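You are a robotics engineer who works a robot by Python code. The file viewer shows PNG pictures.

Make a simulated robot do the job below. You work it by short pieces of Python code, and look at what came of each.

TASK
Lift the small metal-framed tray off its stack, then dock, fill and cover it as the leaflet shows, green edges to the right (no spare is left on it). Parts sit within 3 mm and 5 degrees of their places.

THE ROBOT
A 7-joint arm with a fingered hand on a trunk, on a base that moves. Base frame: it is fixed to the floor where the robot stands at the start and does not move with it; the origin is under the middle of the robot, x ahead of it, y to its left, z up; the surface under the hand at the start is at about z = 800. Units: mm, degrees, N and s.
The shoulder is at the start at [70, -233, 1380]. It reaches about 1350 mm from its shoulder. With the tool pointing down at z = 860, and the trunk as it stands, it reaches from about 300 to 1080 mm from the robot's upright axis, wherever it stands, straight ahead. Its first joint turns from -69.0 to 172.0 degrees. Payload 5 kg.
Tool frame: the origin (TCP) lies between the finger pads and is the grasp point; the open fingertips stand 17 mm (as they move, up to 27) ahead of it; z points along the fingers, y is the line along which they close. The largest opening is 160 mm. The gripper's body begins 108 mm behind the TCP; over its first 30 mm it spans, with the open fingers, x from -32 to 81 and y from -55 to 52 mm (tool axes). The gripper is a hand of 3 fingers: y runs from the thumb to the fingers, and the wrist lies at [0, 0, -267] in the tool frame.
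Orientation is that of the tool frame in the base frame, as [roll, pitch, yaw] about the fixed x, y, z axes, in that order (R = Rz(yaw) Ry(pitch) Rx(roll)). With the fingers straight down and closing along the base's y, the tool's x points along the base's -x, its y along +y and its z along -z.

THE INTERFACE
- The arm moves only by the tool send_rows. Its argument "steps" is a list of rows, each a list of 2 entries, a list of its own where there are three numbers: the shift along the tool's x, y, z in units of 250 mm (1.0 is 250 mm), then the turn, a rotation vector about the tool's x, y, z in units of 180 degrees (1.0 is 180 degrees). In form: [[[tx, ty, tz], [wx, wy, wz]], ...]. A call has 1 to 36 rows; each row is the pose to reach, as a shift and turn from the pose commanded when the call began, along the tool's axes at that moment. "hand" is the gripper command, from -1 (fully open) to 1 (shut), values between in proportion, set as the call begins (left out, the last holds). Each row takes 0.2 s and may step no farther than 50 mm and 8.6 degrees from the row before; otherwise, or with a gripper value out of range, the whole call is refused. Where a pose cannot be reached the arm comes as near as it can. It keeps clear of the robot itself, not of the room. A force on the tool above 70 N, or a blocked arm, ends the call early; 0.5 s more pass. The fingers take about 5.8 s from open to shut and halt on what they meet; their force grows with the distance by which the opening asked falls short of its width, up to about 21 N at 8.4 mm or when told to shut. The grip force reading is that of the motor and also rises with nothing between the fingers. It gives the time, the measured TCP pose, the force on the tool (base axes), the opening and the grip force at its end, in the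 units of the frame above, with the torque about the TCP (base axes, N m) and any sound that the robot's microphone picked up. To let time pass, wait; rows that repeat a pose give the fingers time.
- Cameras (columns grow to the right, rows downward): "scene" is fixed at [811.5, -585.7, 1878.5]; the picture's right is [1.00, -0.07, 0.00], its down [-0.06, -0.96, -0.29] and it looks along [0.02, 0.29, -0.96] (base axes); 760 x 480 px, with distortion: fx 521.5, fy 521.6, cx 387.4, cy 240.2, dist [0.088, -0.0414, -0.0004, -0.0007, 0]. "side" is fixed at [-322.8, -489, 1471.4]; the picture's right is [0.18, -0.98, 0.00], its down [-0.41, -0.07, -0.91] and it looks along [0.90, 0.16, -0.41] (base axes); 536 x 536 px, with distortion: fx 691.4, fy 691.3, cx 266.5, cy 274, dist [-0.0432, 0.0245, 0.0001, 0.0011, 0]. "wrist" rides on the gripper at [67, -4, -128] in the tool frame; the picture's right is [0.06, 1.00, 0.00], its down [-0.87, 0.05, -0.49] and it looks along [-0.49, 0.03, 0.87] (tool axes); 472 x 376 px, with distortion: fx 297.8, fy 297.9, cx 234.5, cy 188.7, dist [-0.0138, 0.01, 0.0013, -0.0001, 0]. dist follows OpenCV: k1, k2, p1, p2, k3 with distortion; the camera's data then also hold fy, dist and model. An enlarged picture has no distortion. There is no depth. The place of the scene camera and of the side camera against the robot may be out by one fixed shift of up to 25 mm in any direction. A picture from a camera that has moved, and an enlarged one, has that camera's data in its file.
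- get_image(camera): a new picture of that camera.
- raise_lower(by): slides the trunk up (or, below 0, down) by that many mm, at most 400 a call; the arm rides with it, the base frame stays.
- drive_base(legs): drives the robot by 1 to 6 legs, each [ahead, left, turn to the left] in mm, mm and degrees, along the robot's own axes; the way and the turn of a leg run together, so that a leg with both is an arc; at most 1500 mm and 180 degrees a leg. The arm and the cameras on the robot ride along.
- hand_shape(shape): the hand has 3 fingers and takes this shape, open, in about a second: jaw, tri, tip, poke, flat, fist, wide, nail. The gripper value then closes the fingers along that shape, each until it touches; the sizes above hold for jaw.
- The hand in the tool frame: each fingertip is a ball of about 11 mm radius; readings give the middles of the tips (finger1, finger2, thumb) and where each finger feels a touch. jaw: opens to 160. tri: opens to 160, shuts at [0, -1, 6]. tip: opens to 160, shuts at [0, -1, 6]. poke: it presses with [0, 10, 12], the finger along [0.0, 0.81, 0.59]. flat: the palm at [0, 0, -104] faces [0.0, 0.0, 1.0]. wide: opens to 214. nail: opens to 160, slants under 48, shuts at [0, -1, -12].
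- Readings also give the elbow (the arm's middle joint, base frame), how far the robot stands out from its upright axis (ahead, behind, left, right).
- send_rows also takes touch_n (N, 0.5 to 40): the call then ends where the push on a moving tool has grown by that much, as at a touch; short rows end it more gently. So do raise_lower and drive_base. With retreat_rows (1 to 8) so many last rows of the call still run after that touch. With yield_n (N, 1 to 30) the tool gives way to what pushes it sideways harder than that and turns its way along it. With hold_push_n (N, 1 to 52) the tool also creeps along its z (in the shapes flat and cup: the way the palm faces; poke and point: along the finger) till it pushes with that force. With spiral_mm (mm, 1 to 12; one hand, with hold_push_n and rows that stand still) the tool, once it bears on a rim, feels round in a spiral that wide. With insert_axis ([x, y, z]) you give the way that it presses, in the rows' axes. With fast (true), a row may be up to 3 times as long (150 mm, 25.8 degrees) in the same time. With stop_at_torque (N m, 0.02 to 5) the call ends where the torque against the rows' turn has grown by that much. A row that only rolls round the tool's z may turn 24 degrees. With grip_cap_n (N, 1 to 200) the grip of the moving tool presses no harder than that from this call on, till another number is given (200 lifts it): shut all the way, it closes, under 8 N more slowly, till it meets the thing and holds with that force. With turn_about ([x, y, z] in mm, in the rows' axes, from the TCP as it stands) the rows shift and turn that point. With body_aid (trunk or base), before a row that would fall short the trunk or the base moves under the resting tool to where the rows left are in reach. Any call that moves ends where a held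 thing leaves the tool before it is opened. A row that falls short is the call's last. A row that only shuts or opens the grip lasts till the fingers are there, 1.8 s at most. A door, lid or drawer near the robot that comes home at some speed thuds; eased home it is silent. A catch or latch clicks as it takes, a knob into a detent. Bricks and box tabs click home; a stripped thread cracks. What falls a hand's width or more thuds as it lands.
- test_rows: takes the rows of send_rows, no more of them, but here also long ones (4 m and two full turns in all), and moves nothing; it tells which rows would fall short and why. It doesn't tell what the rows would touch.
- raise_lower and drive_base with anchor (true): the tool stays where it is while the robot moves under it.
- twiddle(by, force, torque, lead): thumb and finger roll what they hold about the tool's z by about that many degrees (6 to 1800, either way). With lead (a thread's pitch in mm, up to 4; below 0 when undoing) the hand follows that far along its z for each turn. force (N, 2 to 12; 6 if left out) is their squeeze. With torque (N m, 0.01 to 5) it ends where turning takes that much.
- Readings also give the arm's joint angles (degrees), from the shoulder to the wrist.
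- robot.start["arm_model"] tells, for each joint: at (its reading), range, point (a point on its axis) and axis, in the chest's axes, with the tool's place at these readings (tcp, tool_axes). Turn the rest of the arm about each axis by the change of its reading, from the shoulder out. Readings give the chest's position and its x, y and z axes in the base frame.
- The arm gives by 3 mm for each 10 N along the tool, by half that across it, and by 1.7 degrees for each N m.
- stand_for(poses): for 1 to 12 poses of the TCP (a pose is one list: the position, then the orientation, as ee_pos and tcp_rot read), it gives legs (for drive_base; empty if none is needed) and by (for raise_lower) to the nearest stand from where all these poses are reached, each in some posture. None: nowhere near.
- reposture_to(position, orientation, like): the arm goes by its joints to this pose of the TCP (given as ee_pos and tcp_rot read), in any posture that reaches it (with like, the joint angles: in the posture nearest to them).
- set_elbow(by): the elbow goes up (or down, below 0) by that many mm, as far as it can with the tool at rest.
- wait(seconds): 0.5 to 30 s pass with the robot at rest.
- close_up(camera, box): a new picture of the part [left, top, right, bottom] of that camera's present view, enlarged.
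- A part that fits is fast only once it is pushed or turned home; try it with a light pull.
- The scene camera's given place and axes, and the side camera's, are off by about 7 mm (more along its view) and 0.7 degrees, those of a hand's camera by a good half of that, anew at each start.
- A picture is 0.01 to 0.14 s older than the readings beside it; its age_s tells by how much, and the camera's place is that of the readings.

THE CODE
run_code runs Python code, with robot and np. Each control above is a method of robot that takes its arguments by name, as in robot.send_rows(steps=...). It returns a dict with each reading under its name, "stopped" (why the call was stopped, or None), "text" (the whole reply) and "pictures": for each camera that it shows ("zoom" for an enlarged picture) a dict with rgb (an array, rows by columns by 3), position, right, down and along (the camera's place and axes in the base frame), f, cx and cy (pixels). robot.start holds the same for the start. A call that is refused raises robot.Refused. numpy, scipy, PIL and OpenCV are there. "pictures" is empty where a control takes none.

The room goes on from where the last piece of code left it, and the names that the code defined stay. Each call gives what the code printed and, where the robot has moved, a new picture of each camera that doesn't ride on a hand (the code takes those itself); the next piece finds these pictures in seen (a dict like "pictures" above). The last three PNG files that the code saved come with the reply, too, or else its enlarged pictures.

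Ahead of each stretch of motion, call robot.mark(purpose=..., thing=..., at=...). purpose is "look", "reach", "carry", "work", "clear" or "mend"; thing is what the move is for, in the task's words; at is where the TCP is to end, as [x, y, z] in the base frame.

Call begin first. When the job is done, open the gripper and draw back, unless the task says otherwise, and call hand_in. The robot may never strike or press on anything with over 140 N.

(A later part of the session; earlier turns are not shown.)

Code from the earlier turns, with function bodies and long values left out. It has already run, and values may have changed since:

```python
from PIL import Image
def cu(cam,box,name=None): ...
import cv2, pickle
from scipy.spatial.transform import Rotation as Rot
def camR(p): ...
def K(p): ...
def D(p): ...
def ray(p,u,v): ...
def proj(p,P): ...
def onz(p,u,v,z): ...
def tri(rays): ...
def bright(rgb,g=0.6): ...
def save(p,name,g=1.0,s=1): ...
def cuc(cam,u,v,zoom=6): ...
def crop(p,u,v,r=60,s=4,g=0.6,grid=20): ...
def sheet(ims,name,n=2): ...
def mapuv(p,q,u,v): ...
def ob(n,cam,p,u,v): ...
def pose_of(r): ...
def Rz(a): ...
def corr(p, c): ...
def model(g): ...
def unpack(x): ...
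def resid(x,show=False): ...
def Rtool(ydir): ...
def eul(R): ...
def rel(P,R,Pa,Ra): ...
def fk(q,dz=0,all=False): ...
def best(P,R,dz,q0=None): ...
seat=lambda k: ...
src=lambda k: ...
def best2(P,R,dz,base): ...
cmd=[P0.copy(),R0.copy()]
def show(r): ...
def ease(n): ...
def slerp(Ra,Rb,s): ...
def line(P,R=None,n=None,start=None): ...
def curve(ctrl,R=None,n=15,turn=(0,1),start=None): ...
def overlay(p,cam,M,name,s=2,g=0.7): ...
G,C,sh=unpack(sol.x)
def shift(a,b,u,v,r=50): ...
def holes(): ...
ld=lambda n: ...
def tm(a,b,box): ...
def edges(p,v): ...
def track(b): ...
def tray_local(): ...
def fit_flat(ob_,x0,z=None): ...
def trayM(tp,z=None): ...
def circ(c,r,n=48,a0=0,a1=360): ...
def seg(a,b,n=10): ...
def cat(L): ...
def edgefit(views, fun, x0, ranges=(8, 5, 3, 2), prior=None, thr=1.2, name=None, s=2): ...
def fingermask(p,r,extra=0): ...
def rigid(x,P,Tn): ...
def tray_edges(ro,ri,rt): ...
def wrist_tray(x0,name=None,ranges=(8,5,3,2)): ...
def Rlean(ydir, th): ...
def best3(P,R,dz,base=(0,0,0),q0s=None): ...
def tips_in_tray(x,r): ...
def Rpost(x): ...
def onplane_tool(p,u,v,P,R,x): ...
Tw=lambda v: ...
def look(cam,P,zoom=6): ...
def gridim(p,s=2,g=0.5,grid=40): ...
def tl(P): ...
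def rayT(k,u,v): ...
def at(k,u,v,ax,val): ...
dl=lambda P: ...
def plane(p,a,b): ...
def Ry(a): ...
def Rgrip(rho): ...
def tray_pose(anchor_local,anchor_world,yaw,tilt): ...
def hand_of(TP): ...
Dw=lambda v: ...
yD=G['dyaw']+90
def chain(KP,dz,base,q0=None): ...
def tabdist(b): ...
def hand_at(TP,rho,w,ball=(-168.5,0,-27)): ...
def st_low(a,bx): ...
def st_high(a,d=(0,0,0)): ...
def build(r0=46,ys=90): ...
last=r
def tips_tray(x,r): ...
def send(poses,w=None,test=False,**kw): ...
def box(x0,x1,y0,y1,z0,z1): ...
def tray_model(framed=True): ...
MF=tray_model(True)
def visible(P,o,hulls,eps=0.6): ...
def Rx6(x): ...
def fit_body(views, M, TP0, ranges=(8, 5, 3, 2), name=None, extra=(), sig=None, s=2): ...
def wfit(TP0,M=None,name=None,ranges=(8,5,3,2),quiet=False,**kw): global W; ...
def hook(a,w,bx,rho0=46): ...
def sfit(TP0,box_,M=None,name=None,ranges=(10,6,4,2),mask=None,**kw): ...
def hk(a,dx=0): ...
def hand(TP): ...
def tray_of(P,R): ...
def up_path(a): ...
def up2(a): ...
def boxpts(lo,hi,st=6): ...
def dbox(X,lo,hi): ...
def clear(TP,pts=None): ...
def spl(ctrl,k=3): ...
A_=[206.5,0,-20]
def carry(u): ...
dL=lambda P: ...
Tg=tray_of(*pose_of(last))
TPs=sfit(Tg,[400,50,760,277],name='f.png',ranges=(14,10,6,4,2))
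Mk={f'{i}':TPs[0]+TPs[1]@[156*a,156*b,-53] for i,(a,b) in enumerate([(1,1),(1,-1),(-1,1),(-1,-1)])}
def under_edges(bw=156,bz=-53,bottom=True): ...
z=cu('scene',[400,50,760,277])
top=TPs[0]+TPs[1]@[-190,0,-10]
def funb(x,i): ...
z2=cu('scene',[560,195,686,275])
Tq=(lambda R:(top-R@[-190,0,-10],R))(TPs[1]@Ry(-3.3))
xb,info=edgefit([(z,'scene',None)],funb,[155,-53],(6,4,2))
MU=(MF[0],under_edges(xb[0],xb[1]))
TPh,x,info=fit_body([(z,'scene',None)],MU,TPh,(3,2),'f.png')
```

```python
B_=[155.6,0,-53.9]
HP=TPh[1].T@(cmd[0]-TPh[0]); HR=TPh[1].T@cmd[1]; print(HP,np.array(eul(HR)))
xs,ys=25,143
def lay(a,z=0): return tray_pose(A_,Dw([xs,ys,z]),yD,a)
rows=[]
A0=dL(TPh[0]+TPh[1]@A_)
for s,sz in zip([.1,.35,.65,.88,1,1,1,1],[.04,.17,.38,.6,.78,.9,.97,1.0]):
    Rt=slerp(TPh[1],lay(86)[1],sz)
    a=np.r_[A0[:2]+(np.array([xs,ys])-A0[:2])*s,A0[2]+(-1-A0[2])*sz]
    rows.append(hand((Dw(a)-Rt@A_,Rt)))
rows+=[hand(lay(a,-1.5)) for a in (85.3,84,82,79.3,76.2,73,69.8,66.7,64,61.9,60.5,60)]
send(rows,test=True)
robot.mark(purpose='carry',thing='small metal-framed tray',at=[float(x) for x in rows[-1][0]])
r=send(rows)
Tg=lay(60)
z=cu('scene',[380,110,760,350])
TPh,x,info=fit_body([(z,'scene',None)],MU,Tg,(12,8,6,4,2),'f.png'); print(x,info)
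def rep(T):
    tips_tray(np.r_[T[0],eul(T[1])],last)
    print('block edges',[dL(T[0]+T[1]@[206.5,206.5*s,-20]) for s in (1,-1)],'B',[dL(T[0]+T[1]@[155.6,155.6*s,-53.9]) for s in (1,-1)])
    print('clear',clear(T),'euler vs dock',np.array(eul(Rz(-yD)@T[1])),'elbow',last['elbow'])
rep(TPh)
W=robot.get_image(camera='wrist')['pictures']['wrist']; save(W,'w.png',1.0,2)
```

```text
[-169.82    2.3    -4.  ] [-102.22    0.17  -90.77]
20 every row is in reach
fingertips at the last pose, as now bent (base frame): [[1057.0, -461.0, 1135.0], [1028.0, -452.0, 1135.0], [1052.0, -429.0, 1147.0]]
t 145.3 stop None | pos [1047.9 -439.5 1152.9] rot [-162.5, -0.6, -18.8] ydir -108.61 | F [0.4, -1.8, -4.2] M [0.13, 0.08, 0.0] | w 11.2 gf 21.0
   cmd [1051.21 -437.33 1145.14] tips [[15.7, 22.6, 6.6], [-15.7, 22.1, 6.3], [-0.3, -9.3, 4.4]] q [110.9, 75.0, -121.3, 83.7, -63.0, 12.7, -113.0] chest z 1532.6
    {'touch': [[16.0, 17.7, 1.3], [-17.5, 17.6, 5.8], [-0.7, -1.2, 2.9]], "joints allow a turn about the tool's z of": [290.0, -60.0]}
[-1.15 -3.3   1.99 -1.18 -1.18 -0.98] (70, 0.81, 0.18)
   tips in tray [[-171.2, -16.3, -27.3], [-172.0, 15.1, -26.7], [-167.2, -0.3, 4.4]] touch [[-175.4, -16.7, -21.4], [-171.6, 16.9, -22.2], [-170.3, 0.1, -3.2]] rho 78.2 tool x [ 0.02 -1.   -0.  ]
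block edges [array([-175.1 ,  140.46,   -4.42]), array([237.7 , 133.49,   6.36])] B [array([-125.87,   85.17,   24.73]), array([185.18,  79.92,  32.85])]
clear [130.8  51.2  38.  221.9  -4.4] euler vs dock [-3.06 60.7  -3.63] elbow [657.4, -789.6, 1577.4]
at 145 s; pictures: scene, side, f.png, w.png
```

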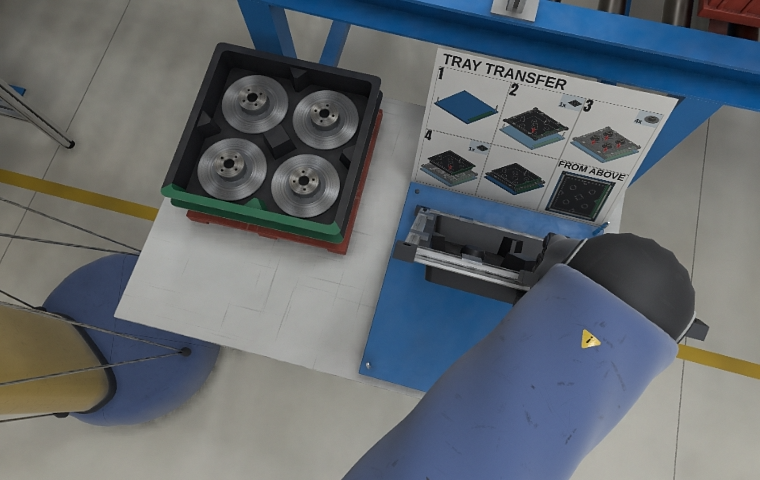

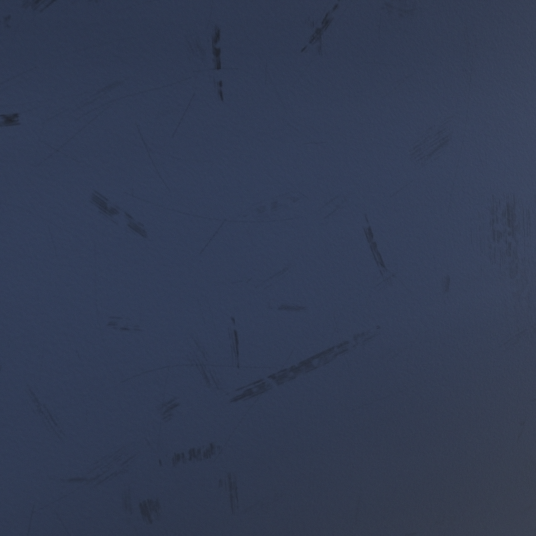

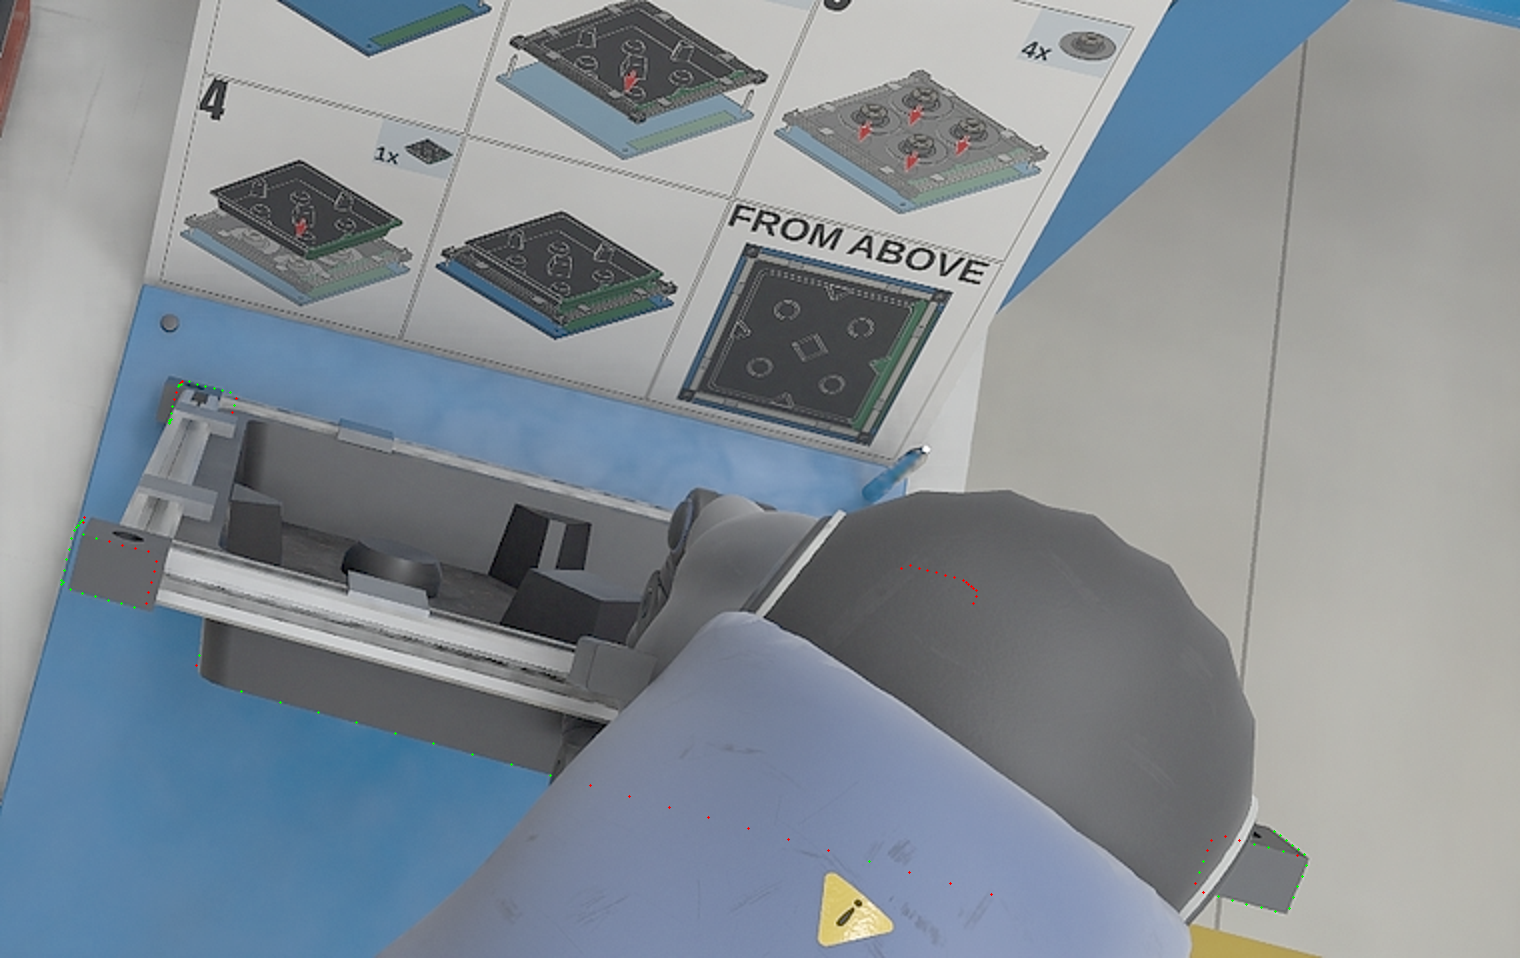

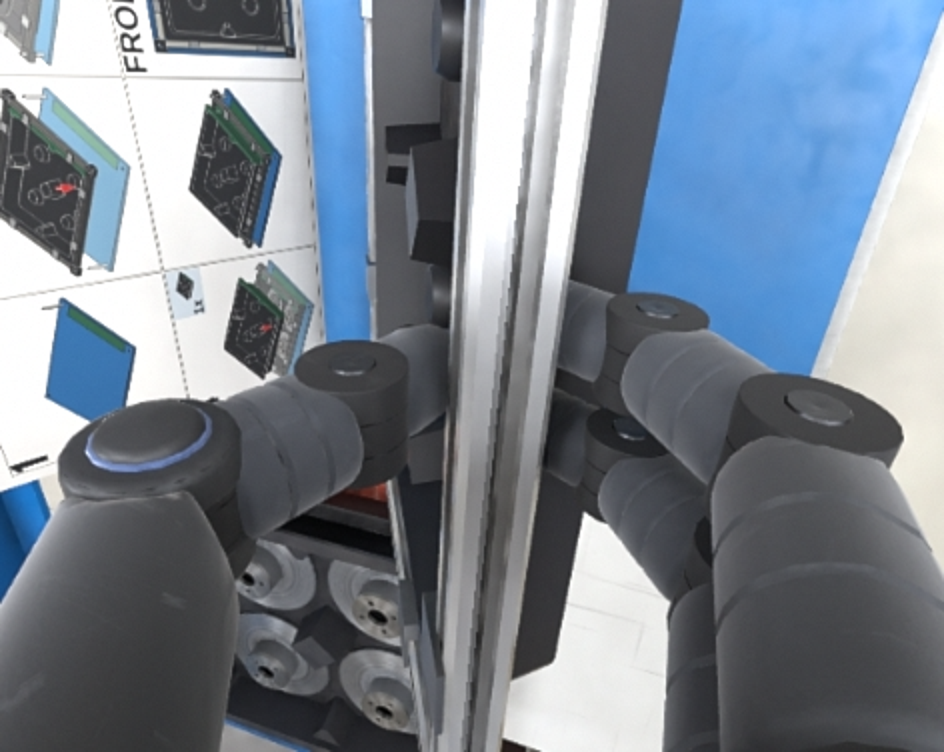

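```python
aB=np.degrees(np.arctan2(33.9,50.9)); yB0=ys-np.hypot(33.9,50.9); print(aB,yB0)
def onB(a,x,y,z=0,yaw=None): return tray_pose(B_,Dw([x,y,z]),yD if yaw is None else yaw,a)
def lay2(a):
    if a>=aB: return lay(a,-1.5)
    s=(aB-a)/(aB-20); s=s**1.4
    return onB(a,xs+(29.5-xs)*s,yB0+(121-yB0)*s,-1.5)
n=20
angs=60+(20-60)*ease(n)
rows=[hand(lay2(a)) for a in angs]
for a in angs[8:]: print(round(a,1),clear(lay2(a)))
send(rows+[hand(onB(a,29.5,125)) for a in (15,10,5)],test=True)
p20,R20=rows[-1]
send(rows+[(p20+[ -8,-24,-112],R20),(p20+[-20,-60,-112],R20),(p20+[-25,-70,0],R20)],test=True)
```

```text
33.66408304725645 81.84429707705095
43.0 [125.2  54.4  31.3 148.7  -1.5]
40.0 [125.2  55.4  32.1 134.4  -1.5]
37.0 [125.2  56.3  32.9 120.   -1.5]
34.1 [125.2  57.3  33.7 105.9  -2.8]
31.3 [125.6  56.1  31.3  96.2  -3. ]
28.6 [126.5  52.8  26.6  88.8  -2.8]
26.2 [127.5  48.7  21.4  82.6  -2.6]
24.2 [128.4  44.   16.7  77.4  -2.5]
22.4 [129.3  39.4  13.2  73.3  -2.3]
21.1 [130.   35.7  11.1  70.4  -2.2]
20.3 [130.4  33.4   9.1  68.7  -2.2]
20.0 [130.6  32.6   8.2  68.1  -2.2]
23 every row is in reach
fingertips at the last pose, as now bent (base frame): [[1016.0, -601.0, 870.0], [988.0, -591.0, 870.0], [1004.0, -589.0, 900.0]]
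23 every row is in reach
fingertips at the last pose, as now bent (base frame): [[997.0, -650.0, 950.0], [969.0, -641.0, 949.0], [988.0, -632.0, 977.0]]
at 145 s; pictures: scene, side
```

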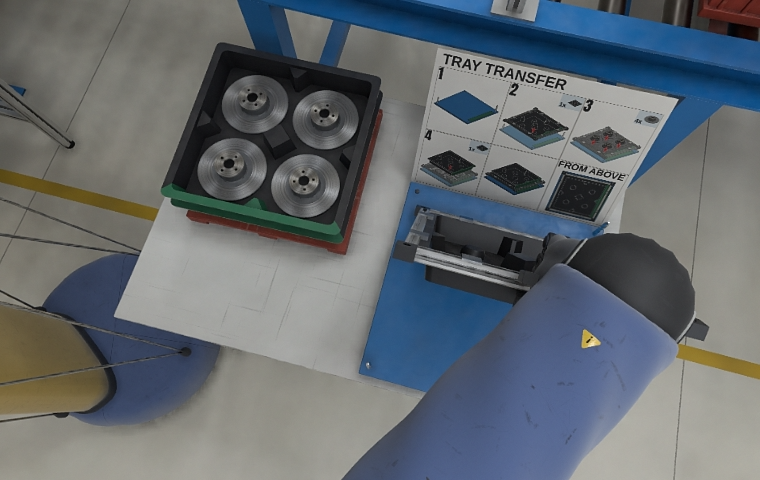

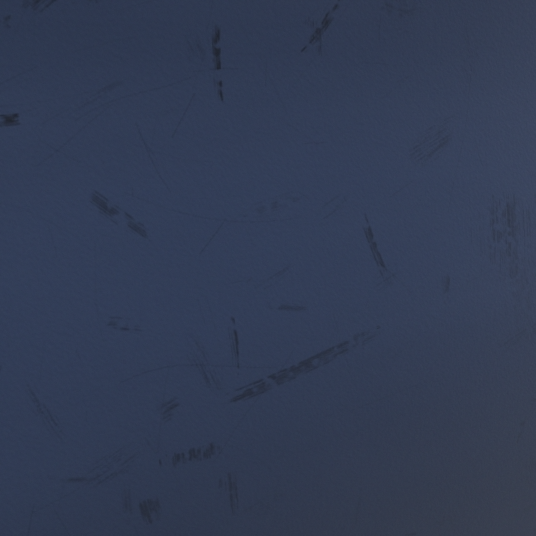

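```python
robot.mark(purpose='carry',thing='small metal-framed tray',at=[float(x) for x in rows[-1][0]])
r=send(rows)
Tg=onB(20.8,28,121)
z=cu('scene',[330,160,710,400])
TPh,x,info=fit_body([(z,'scene',None)],MF,Tg,(12,8,6,4,2),'f.png'); print(x,info)
rep(TPh)
W=robot.get_image(camera='wrist')['pictures']['wrist']; save(W,'w.png',1.0,2)
```

```text
t 149.5 stop None | pos [1007.6 -570.4  973.1] rot [-122.3, -0.2, -19.1] ydir -108.78 | F [-0.8, -1.7, -4.2] M [0.04, 0.04, 0.14] | w 11.2 gf 21.4
   cmd [1012.85 -568.33  969.42] tips [[15.4, 22.5, 5.9], [-14.9, 23.2, 6.5], [-0.3, -9.3, 4.4]] q [70.2, 86.7, -121.4, 76.3, 16.9, 37.3, -104.4] chest z 1531.9
    {'touch': [[15.1, 18.4, 1.1], [-15.9, 19.8, 7.4], [-0.2, -0.3, 3.8]], "joints allow a turn about the tool's z of": [270.0, -70.0]}
[-0.59 -0.76 -0.98  0.84 -0.28 -0.62] (866, 0.96, 0.23)
   tips in tray [[-173.4, -12.4, -27.1], [-172.8, 17.9, -28.0], [-168.0, 3.3, 4.2]] touch [[-177.2, -12.1, -22.1], [-171.2, 18.9, -24.8], [-170.5, 3.2, -4.4]] rho 77.6 tool x [-0.01 -1.    0.  ]
block edges [array([-176.8 ,  183.33,   15.53]), array([236.18, 178.88,  15.5 ])] B [array([-126.54,  123.38,    0.99]), array([184.64, 120.02,   0.97])]
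clear [130.6  31.4   9.2  66.8   0.3] euler vs dock [ 0.   19.92 -0.62] elbow [579.3, -875.7, 1492.4]
at 149 s; pictures: scene, side, f.png, w.png
```

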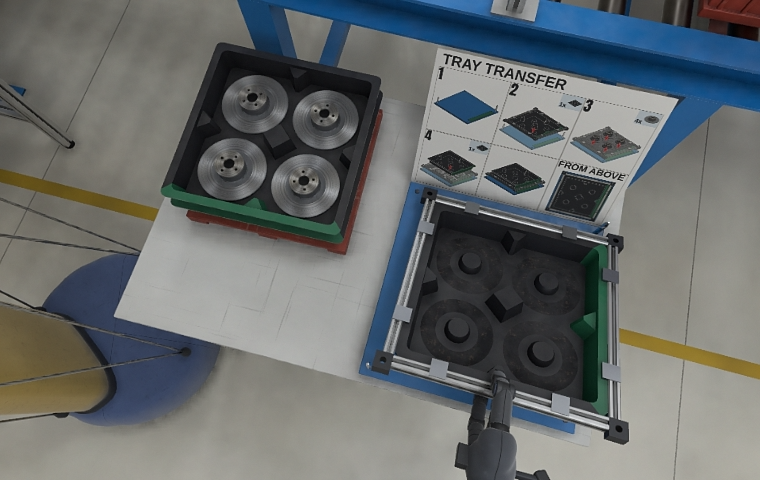

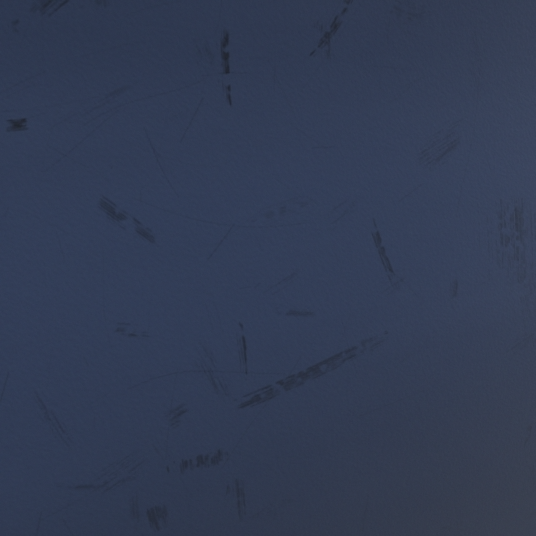

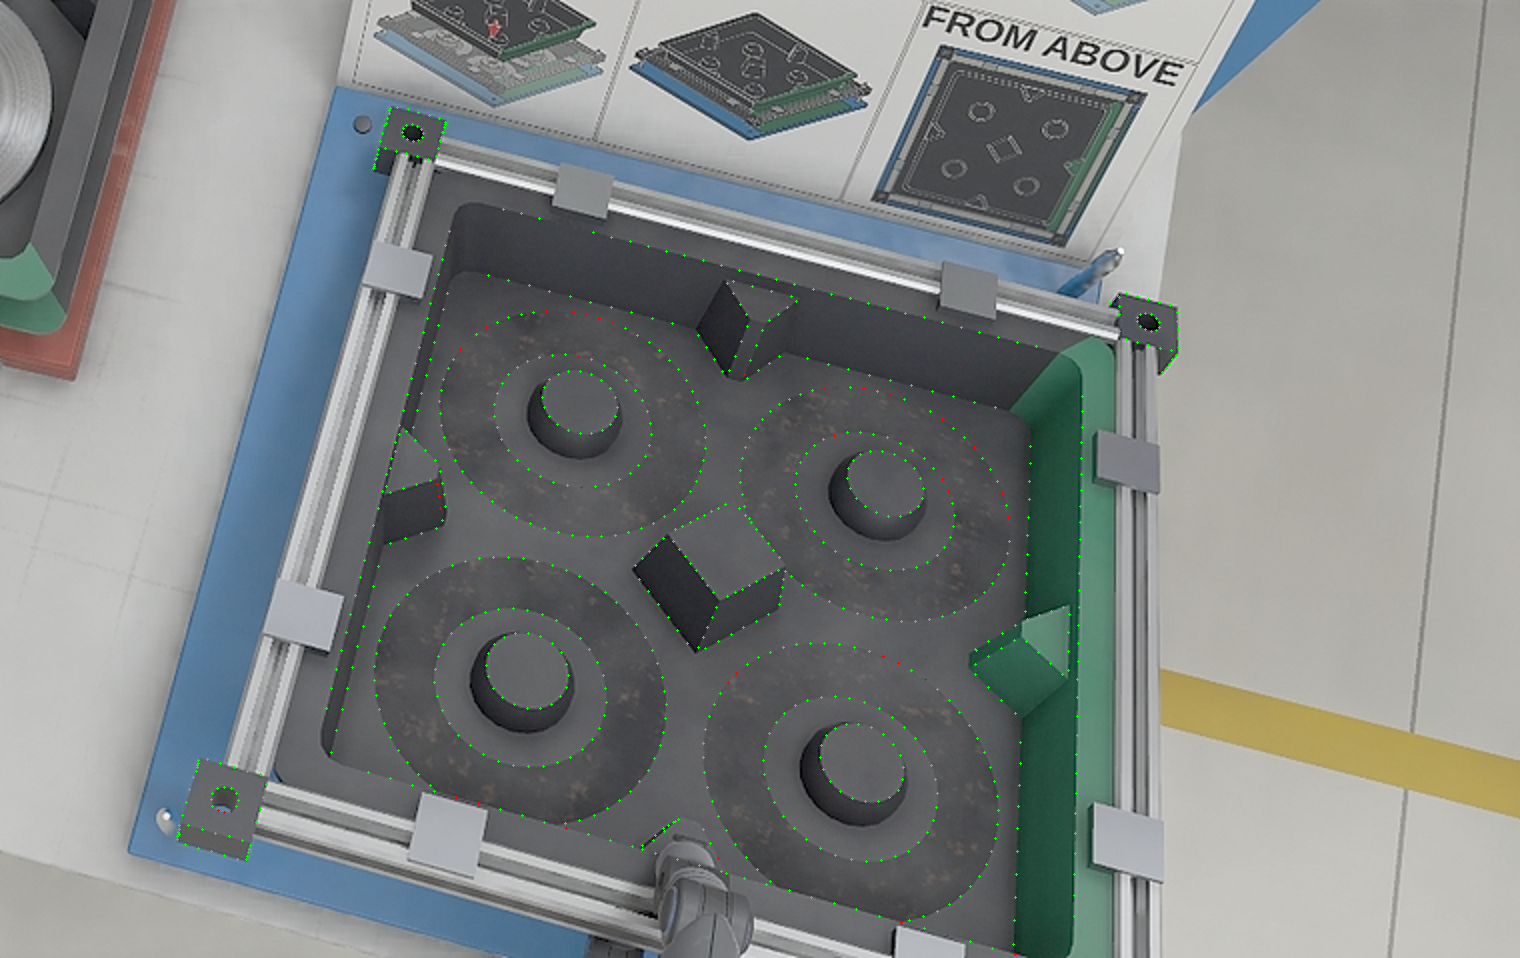

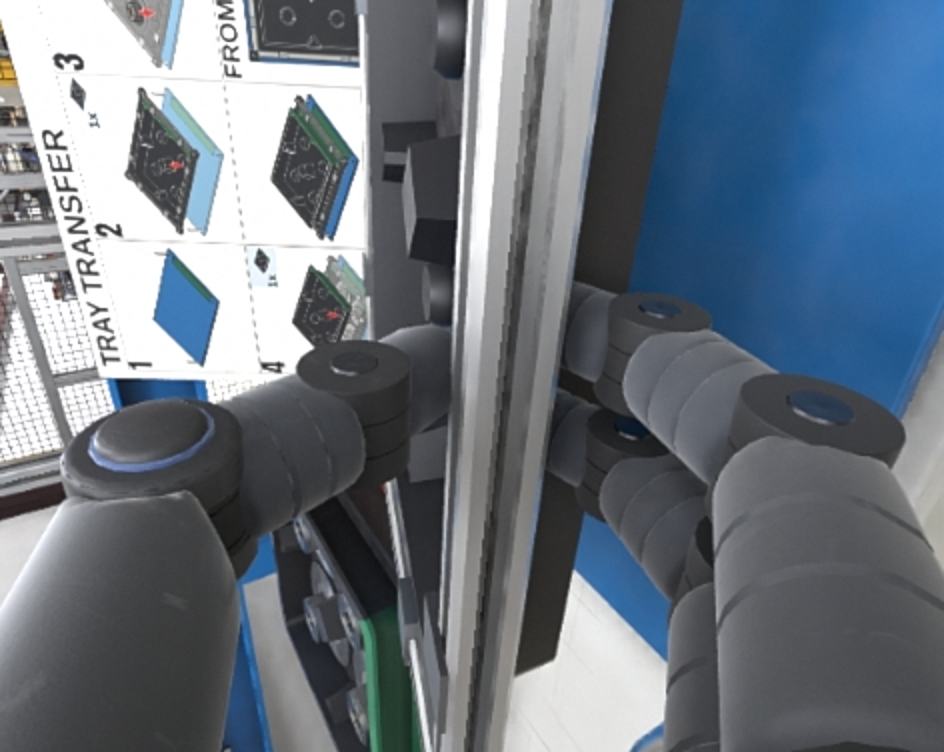

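```python
HP=TPh[1].T@(cmd[0]-TPh[0]); HR=TPh[1].T@cmd[1]
b0=dL(TPh[0]+TPh[1]@B_); e0=eul(TPh[1]); print(b0,e0)
rows=[hand(onB(e0[1]+(15-e0[1])*s,b0[0]+(29.5-b0[0])*s,b0[1]+(127-b0[1])*s,b0[2],e0[2]+(yD+0.1-e0[2])*s)) for s in ease(6)]
robot.mark(purpose='carry',thing='small metal-framed tray',at=[float(x) for x in rows[-1][0]])
r=send(rows)
z=cu('scene',[330,160,710,400])
TPh,x,info=fit_body([(z,'scene',None)],MF,onB(15,29,126.5,1),(10,6,4,2),'f.png'); print(x,info)
rep(TPh)
```

```text
[ 29.05 121.7    0.98] [np.float64(0.004582141252740679), np.float64(19.917835089736865), np.float64(71.17335558033933)]
t 151.0 stop None | pos [1010.9 -576.7  946.4] rot [-117.6, 0.0, -18.3] ydir -108.3 | F [-0.8, -1.5, -5.1] M [0.15, 0.01, 0.05] | w 11.1 gf 20.9
   cmd [1014.55 -576.24  944.04] tips [[15.4, 22.5, 5.9], [-15.5, 23.0, 6.6], [-0.3, -9.3, 4.4]] q [60.5, 81.8, -121.1, 68.7, 35.2, 39.3, -94.4] chest z 1532.0
    {'touch': [[15.3, 18.5, 2.1], [-15.7, 18.9, 5.1], [0.1, 0.0, 3.9]], "joints allow a turn about the tool's z of": [270.0, -90.0]}
[ 1.37  2.02  0.42 -0.09  0.04 -0.09] (909, 0.98, 0.03)
   tips in tray [[-172.5, -14.0, -28.7], [-171.9, 16.9, -29.3], [-167.1, 1.8, 2.7]] touch [[-175.3, -13.9, -24.0], [-172.5, 17.1, -25.0], [-169.6, 1.4, -6.3]] rho 77.5 tool x [-0. -1.  0.]
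block edges [array([-176.54,  186.99,   20.69]), array([236.46, 186.34,  20.61])] B [array([-125.73,  128.93,    1.21]), array([185.47, 128.44,   1.16])]
clear [131.2  30.8   4.2  49.9   0.9] euler vs dock [ 0.01 15.1  -0.09] elbow [601.8, -855.5, 1459.3]
at 151 s; pictures: scene, side, f.png
```

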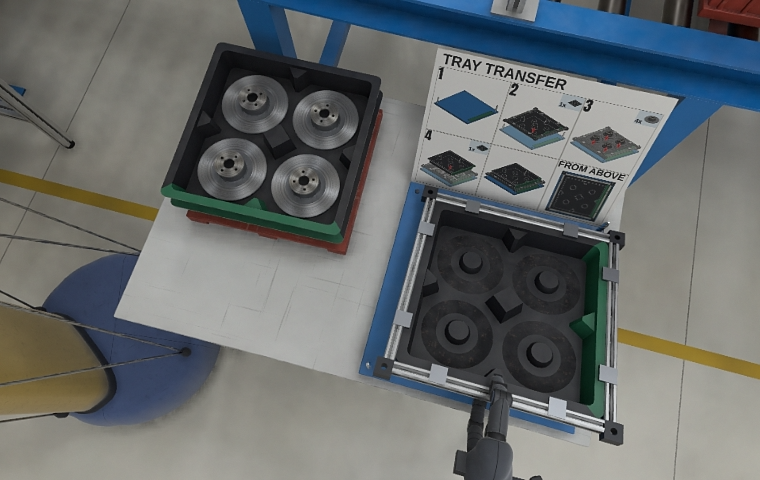

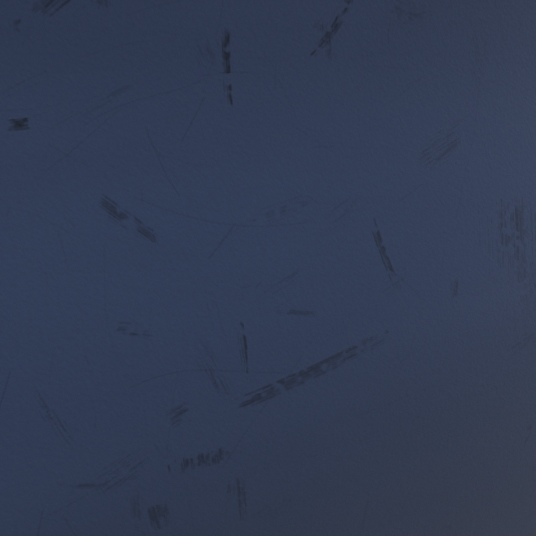

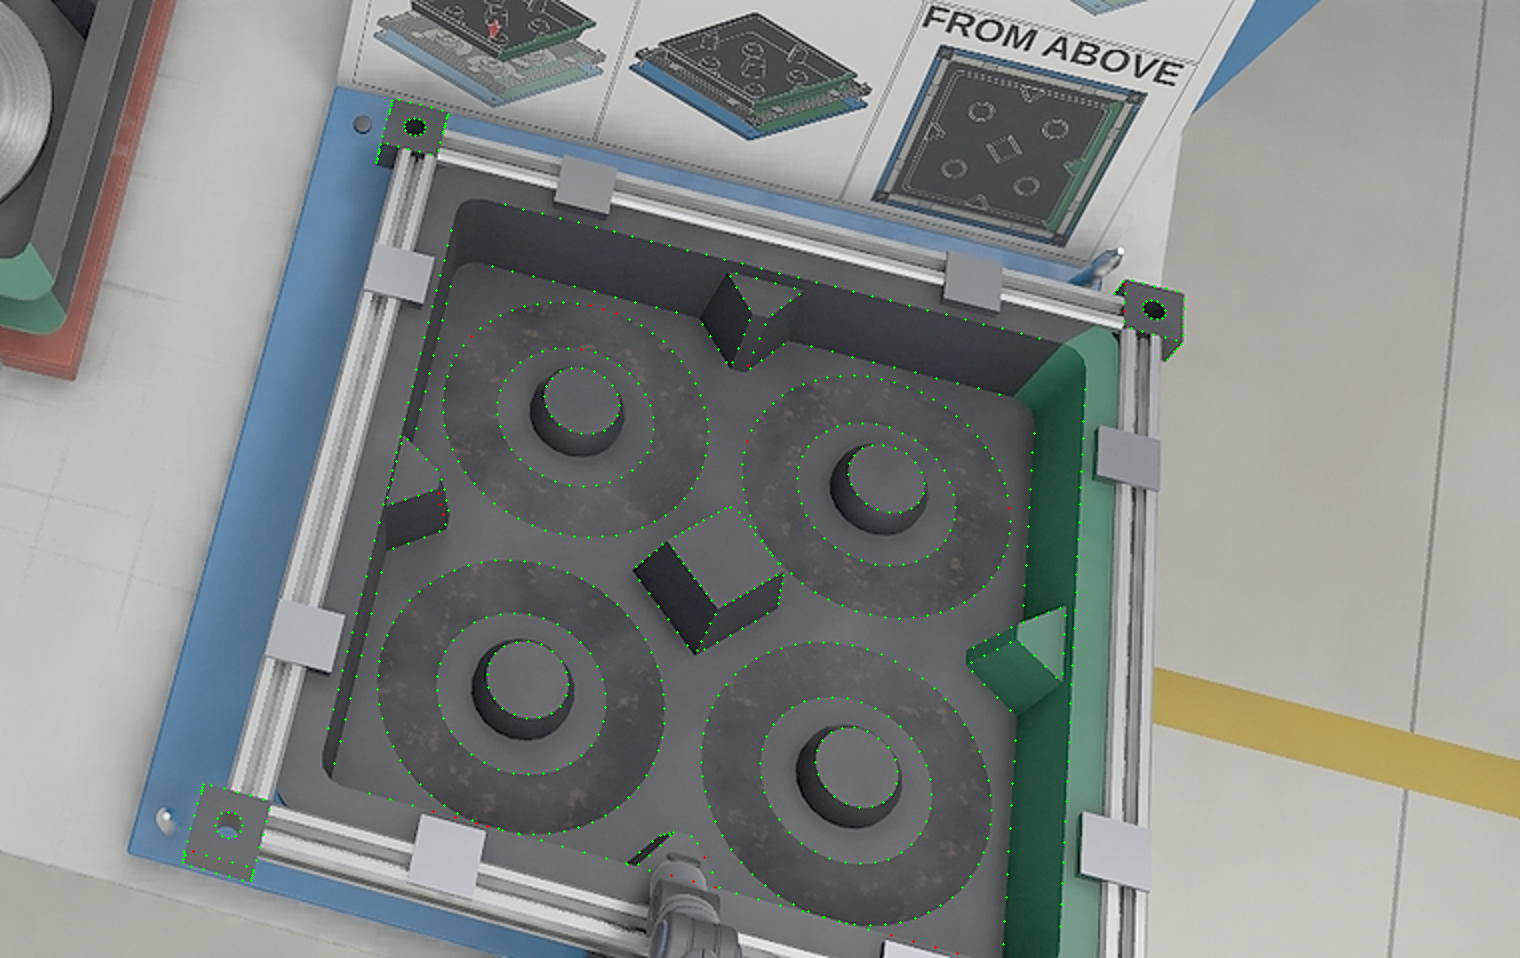

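```python
Pm,Rm=pose_of(last); offm=cmd[0]-Pm
tips=np.array(last['fingertips'],float); ballT=(tips[0]+tips[1])/2
ballL=TPh[1].T@(Pm+Rm@ballT-TPh[0]); print(ballL,offm)
b0=dL(TPh[0]+TPh[1]@B_); e0=eul(TPh[1])
Rend=Rz(yD)@Rgrip(58); Rst=cmd[1].copy()
n=14; rows=[]
for i,s in enumerate(ease(n)):
    T=onB(e0[1]+(-0.6-e0[1])*s,b0[0],b0[1]-1.5*s,b0[2],e0[2]); R=slerp(Rst,Rend,s)
    k=np.clip((i+1-3)/4,0,1); bt=ballT*(1-k)+np.array([0,31,6.2])*k
    rows.append((T[0]+T[1]@ballL-R@bt+offm*[1,1,1-.5*s],R))
robot.mark(purpose='carry',thing='small metal-framed tray',at=[float(x) for x in rows[-1][0]])
r=send(rows,w=40)
z=cu('scene',[330,160,710,400])
Pm,Rm=pose_of(last)
ag=max(0,np.degrees((Pm[2]-rows[-1][0][2]-3)/330)); print(ag)
TPh,x,info=fit_body([(z,'scene',None)],MF,onB(ag,29.8,128,1),(10,6,4,2),'f.png'); print(x,info)
rep(TPh); print(dL(TPh[0]))
W=robot.get_image(camera='wrist')['pictures']['wrist']; save(W,'w.png',1.0,2)
```

```text
[-172.19    1.5   -29.01] [ 3.65  0.46 -2.36]
t 154.2 stop None | pos [1007.2 -589.8  867.6] rot [-121.5, -0.3, -18.6] ydir -108.11 | F [-0.1, 0.7, -0.5] M [0.04, -0.01, -0.03] | w 43.9 gf 0.1
   cmd [1010.29 -588.92  863.77] tips [[15.6, 32.9, 5.0], [-14.7, 32.8, 6.3], [-0.2, -32.4, 5.1]] q [51.3, 75.4, -119.6, 59.7, 40.5, 38.0, -90.8] chest z 1531.6
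    {"joints allow a turn about the tool's z of": [360.0, -90.0]}
0.14484649086523385
[ 0.31 -0.6   0.06 -0.   -0.01  0.12] (943, 0.98, 0.01)
   tips in tray [[-174.9, -13.5, -31.5], [-173.5, 16.7, -32.3], [-140.7, 2.2, 24.1]] touch [] rho 58.6 tool x [-0.01 -1.    0.01]
block edges [array([-176.65,  178.07,   34.8 ]), array([236.35, 178.95,  34.88])] B [array([-125.64,  127.19,    1.04]), array([185.56, 127.86,   1.1 ])]
clear [130.9  45.   14.4  15.6   1.9] euler vs dock [-0.01  0.14  0.12] elbow [622.4, -815.9, 1407.7]
[ 30.29 -27.94  55.36]
at 154 s; pictures: scene, side, f.png, w.png
```

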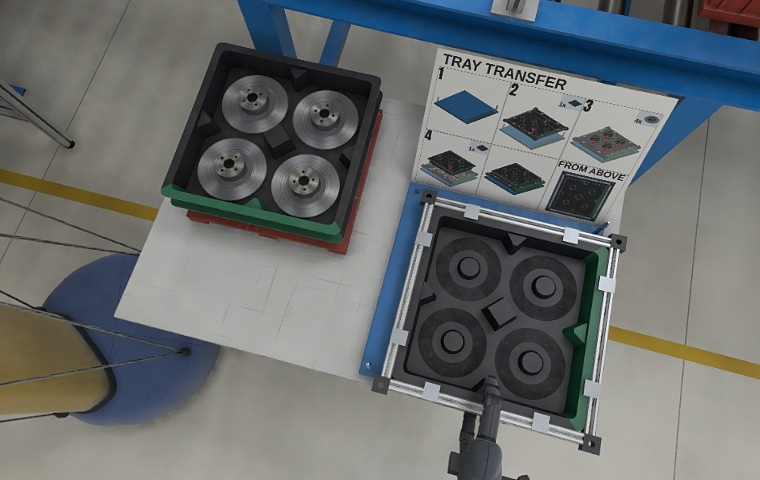

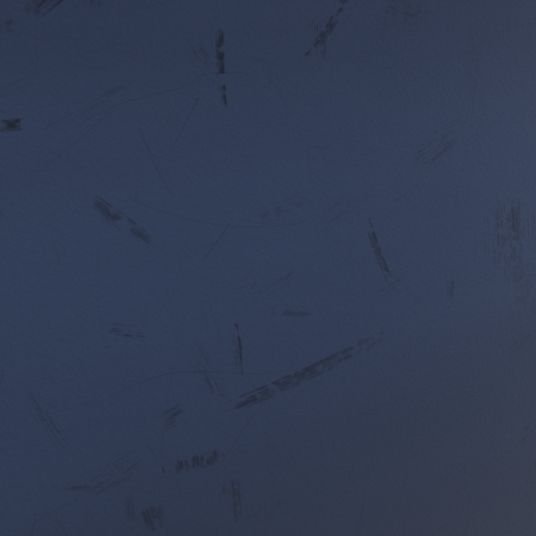

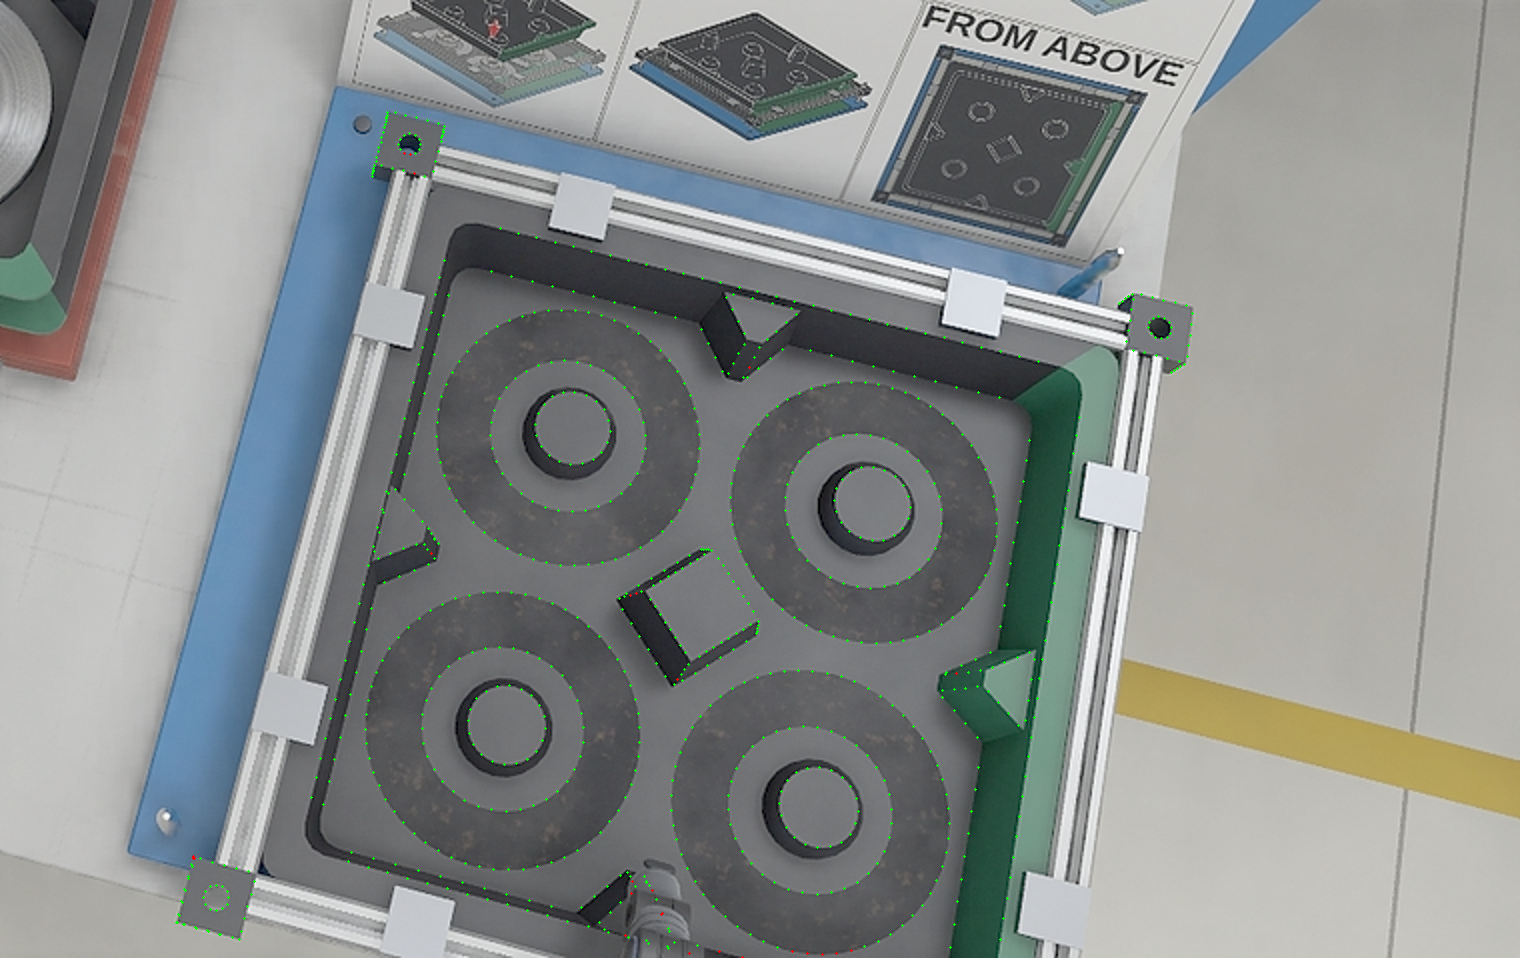

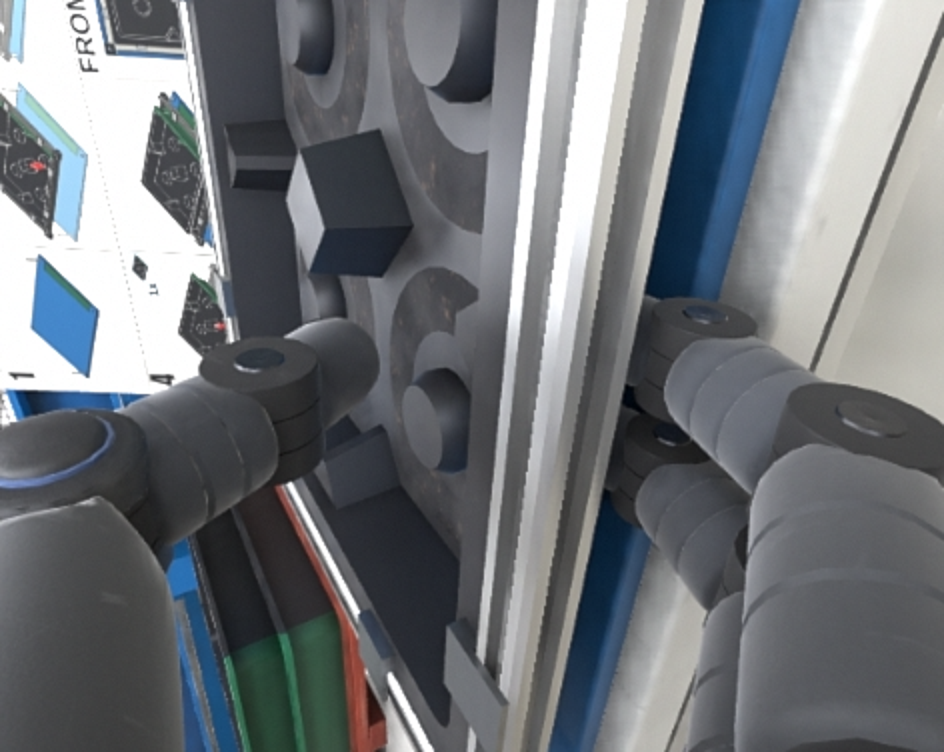

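```python
TFlat=(TPh[0].copy(),TPh[1].copy())
zs=cu('scene',[400,40,700,230]); zw=cu('wrist',[0,0,230,184])
qs,qw=corr(zs,C['scene']),corr(zw,C['wrist'])
def rect(p,q,y0,t,xr=(-230,230),sr=(-10,160),st=0.5):
    X,S=np.meshgrid(np.arange(*xr,st),np.arange(sr[1],sr[0],-st))
    Pd=np.c_[X.ravel(),y0+S.ravel()*np.sin(np.radians(t)),S.ravel()*np.cos(np.radians(t))]
    Pw=Pd@Rz(G['dyaw']).T+Dw([0,0,0]); uv=proj(q,Pw).astype(np.float32)
    return cv2.remap(p['rgb'],uv[:,0].reshape(X.shape),uv[:,1].reshape(X.shape),cv2.INTER_LINEAR)
a=rect(zs,qs,213,30.3); b=rect(zw,qw,213,30.3)
Image.fromarray(np.vstack([a,b])).save('o.png')
res=[]
for y0 in np.arange(205,232,1.5):
    for t in np.arange(22,40,1.):
        a=rect(zs,qs,y0,t,(-190,150),(25,130),1.5).mean(2); b=rect(zw,qw,y0,t,(-190,150),(25,130),1.5).mean(2); m=b>0
        res.append((np.corrcoef(a[m],b[m])[0,1],y0,t))
res.sort(reverse=True); print(res[:8])
a=rect(zs,qs,*res[0][1:]); b=rect(zw,qw,*res[0][1:])
Image.fromarray(np.vstack([a,b])).save('o2.png')
```

```text
[(np.float64(0.7340315706381665), np.float64(220.0), np.float64(29.0)), (np.float64(0.7324925109546611), np.float64(221.5), np.float64(28.0)), (np.float64(0.7320749444025142), np.float64(229.0), np.float64(23.0)), (np.float64(0.7317821277307536), np.float64(230.5), np.float64(22.0)), (np.float64(0.7313579420482875), np.float64(224.5), np.float64(26.0)), (np.float64(0.7298829997166634), np.float64(226.0), np.float64(25.0)), (np.float64(0.7296467632534664), np.float64(223.0), np.float64(27.0)), (np.float64(0.7291480861660118), np.float64(227.5), np.float64(24.0))]
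at 154 s; pictures: o.png, o2.png
```

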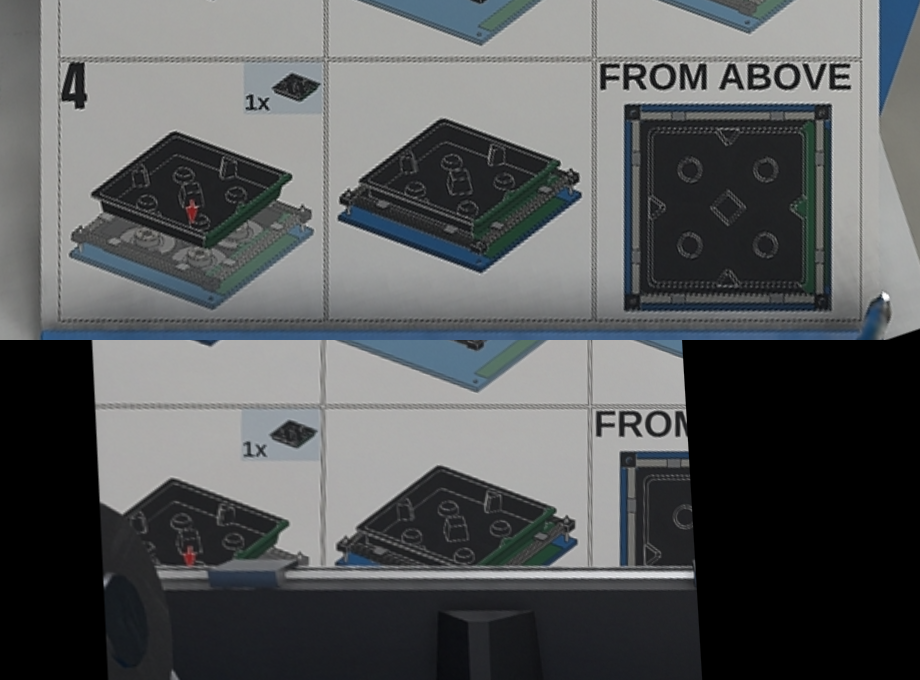

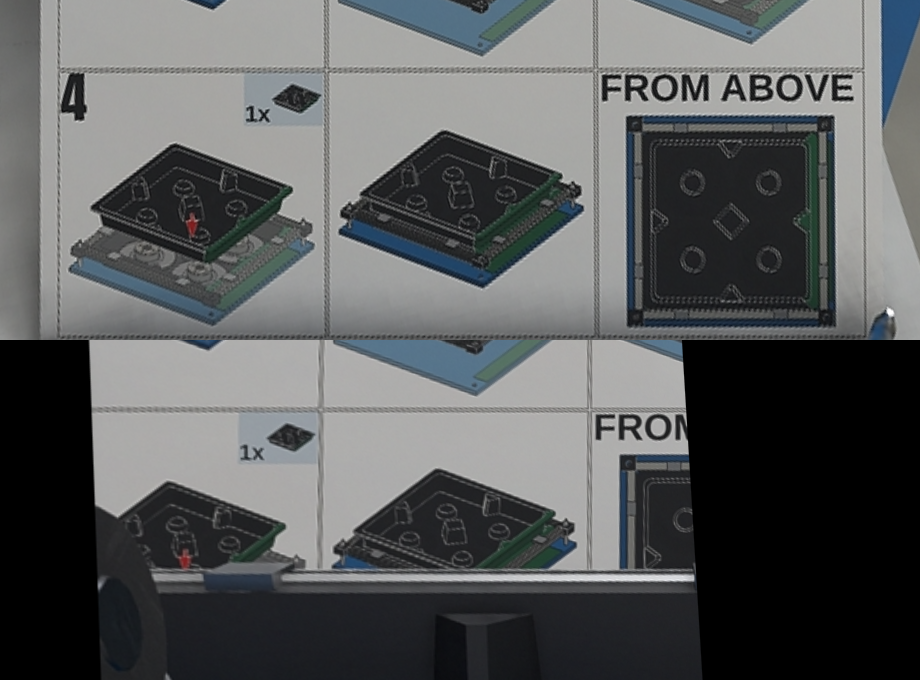

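```python
base=(-7.2,-329.2,37.6)
qn=np.array(last['joint angles']); p,Rr=fk(qn,150); print(Rz(base[2])@p+[base[0],base[1],0],last['ee_pos'])
dSE=TFlat[1]@np.array([-1,-1,0])/np.sqrt(2); ySE=np.degrees(np.arctan2(dSE[1],dSE[0])); print(ySE)
Pg=TFlat[0]+dSE*247+[0,0,-22]; Rg=Rtool(ySE); print(Pg)
for dz in (100,60,30,0,-50):
    m,q=best3(Pg,Rg,dz,base,[qn,[100,30,-120,40,-20,60,-120.],[80,40,-120,40,0,70,-130.]]); print('SE',dz,round(m,1),q.round(0))
for dz in (60,30,0):
    for nm,P in [('sSW',Tw([-76.7,-76.7,-62])),('sSWh',Tw([-76.7,-76.7,10])),('sNW',Tw([-76.7,76.7,-62])),('sNEh',Tw([76.7,76.7,10])),('SE',Dw([76.7,-76.7,33])),('NE',Dw([76.7,76.7,33]))]:
        print(dz,nm,[(yd,round(best3(P,Rtool(yd),dz,base)[0])) for yd in (117,162,207,252,297)])
```

```text
[ 997.64 -590.43  872.79] [1007.2, -589.8, 867.6]
-63.088175948524935
[1171.27 -656.75  846.56]
SE 100 2.1 [  70.   46. -145.   13.  -39.   57. -166.]
SE 60 1.8 [  79.   49. -145.   22.  -44.   51. -169.]
SE 30 0.8 [  84.   51. -146.   27.  -47.   48. -171.]
SE 0 -0.4 [  89.   52. -147.   30.  -49.   47. -172.]
SE -50 -2.7 [  95.   54. -149.   34.  -54.   45. -175.]
60 sSW [(117, 20), (162, 20), (207, 20), (252, 20), (297, 20)]
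60 sSWh [(117, 16), (162, 16), (207, 16), (252, 16), (297, 16)]
60 sNW [(117, 24), (162, 24), (207, 24), (252, 24), (297, 24)]
60 sNEh [(117, 22), (162, 22), (207, 22), (252, 22), (297, 22)]
60 SE [(117, 24), (162, 24), (207, 24), (252, 24), (297, 11)]
60 NE [(117, 23), (162, 22), (207, 22), (252, 22), (297, 13)]
30 sSW [(117, 19), (162, 19), (207, 19), (252, 19), (297, 19)]
30 sSWh [(117, 15), (162, 15), (207, 15), (252, 15), (297, 15)]
30 sNW [(117, 24), (162, 24), (207, 24), (252, 24), (297, 24)]
30 sNEh [(117, 22), (162, 22), (207, 22), (252, 22), (297, 22)]
30 SE [(117, 22), (162, 22), (207, 22), (252, 22), (297, 10)]
30 NE [(117, 21), (162, 21), (207, 21), (252, 21), (297, 13)]
0 sSW [(117, 17), (162, 17), (207, 17), (252, 17), (297, 17)]
0 sSWh [(117, 14), (162, 14), (207, 14), (252, 14), (297, 14)]
0 sNW [(117, 24), (162, 24), (207, 24), (252, 24), (297, 24)]
0 sNEh [(117, 21), (162, 21), (207, 21), (252, 21), (297, 21)]
0 SE [(117, 21), (162, 21), (207, 21), (252, 21), (297, 10)]
0 NE [(117, 20), (162, 20), (207, 20), (252, 20), (297, 12)]
at 154 s; pictures: none, as the robot has not moved
```

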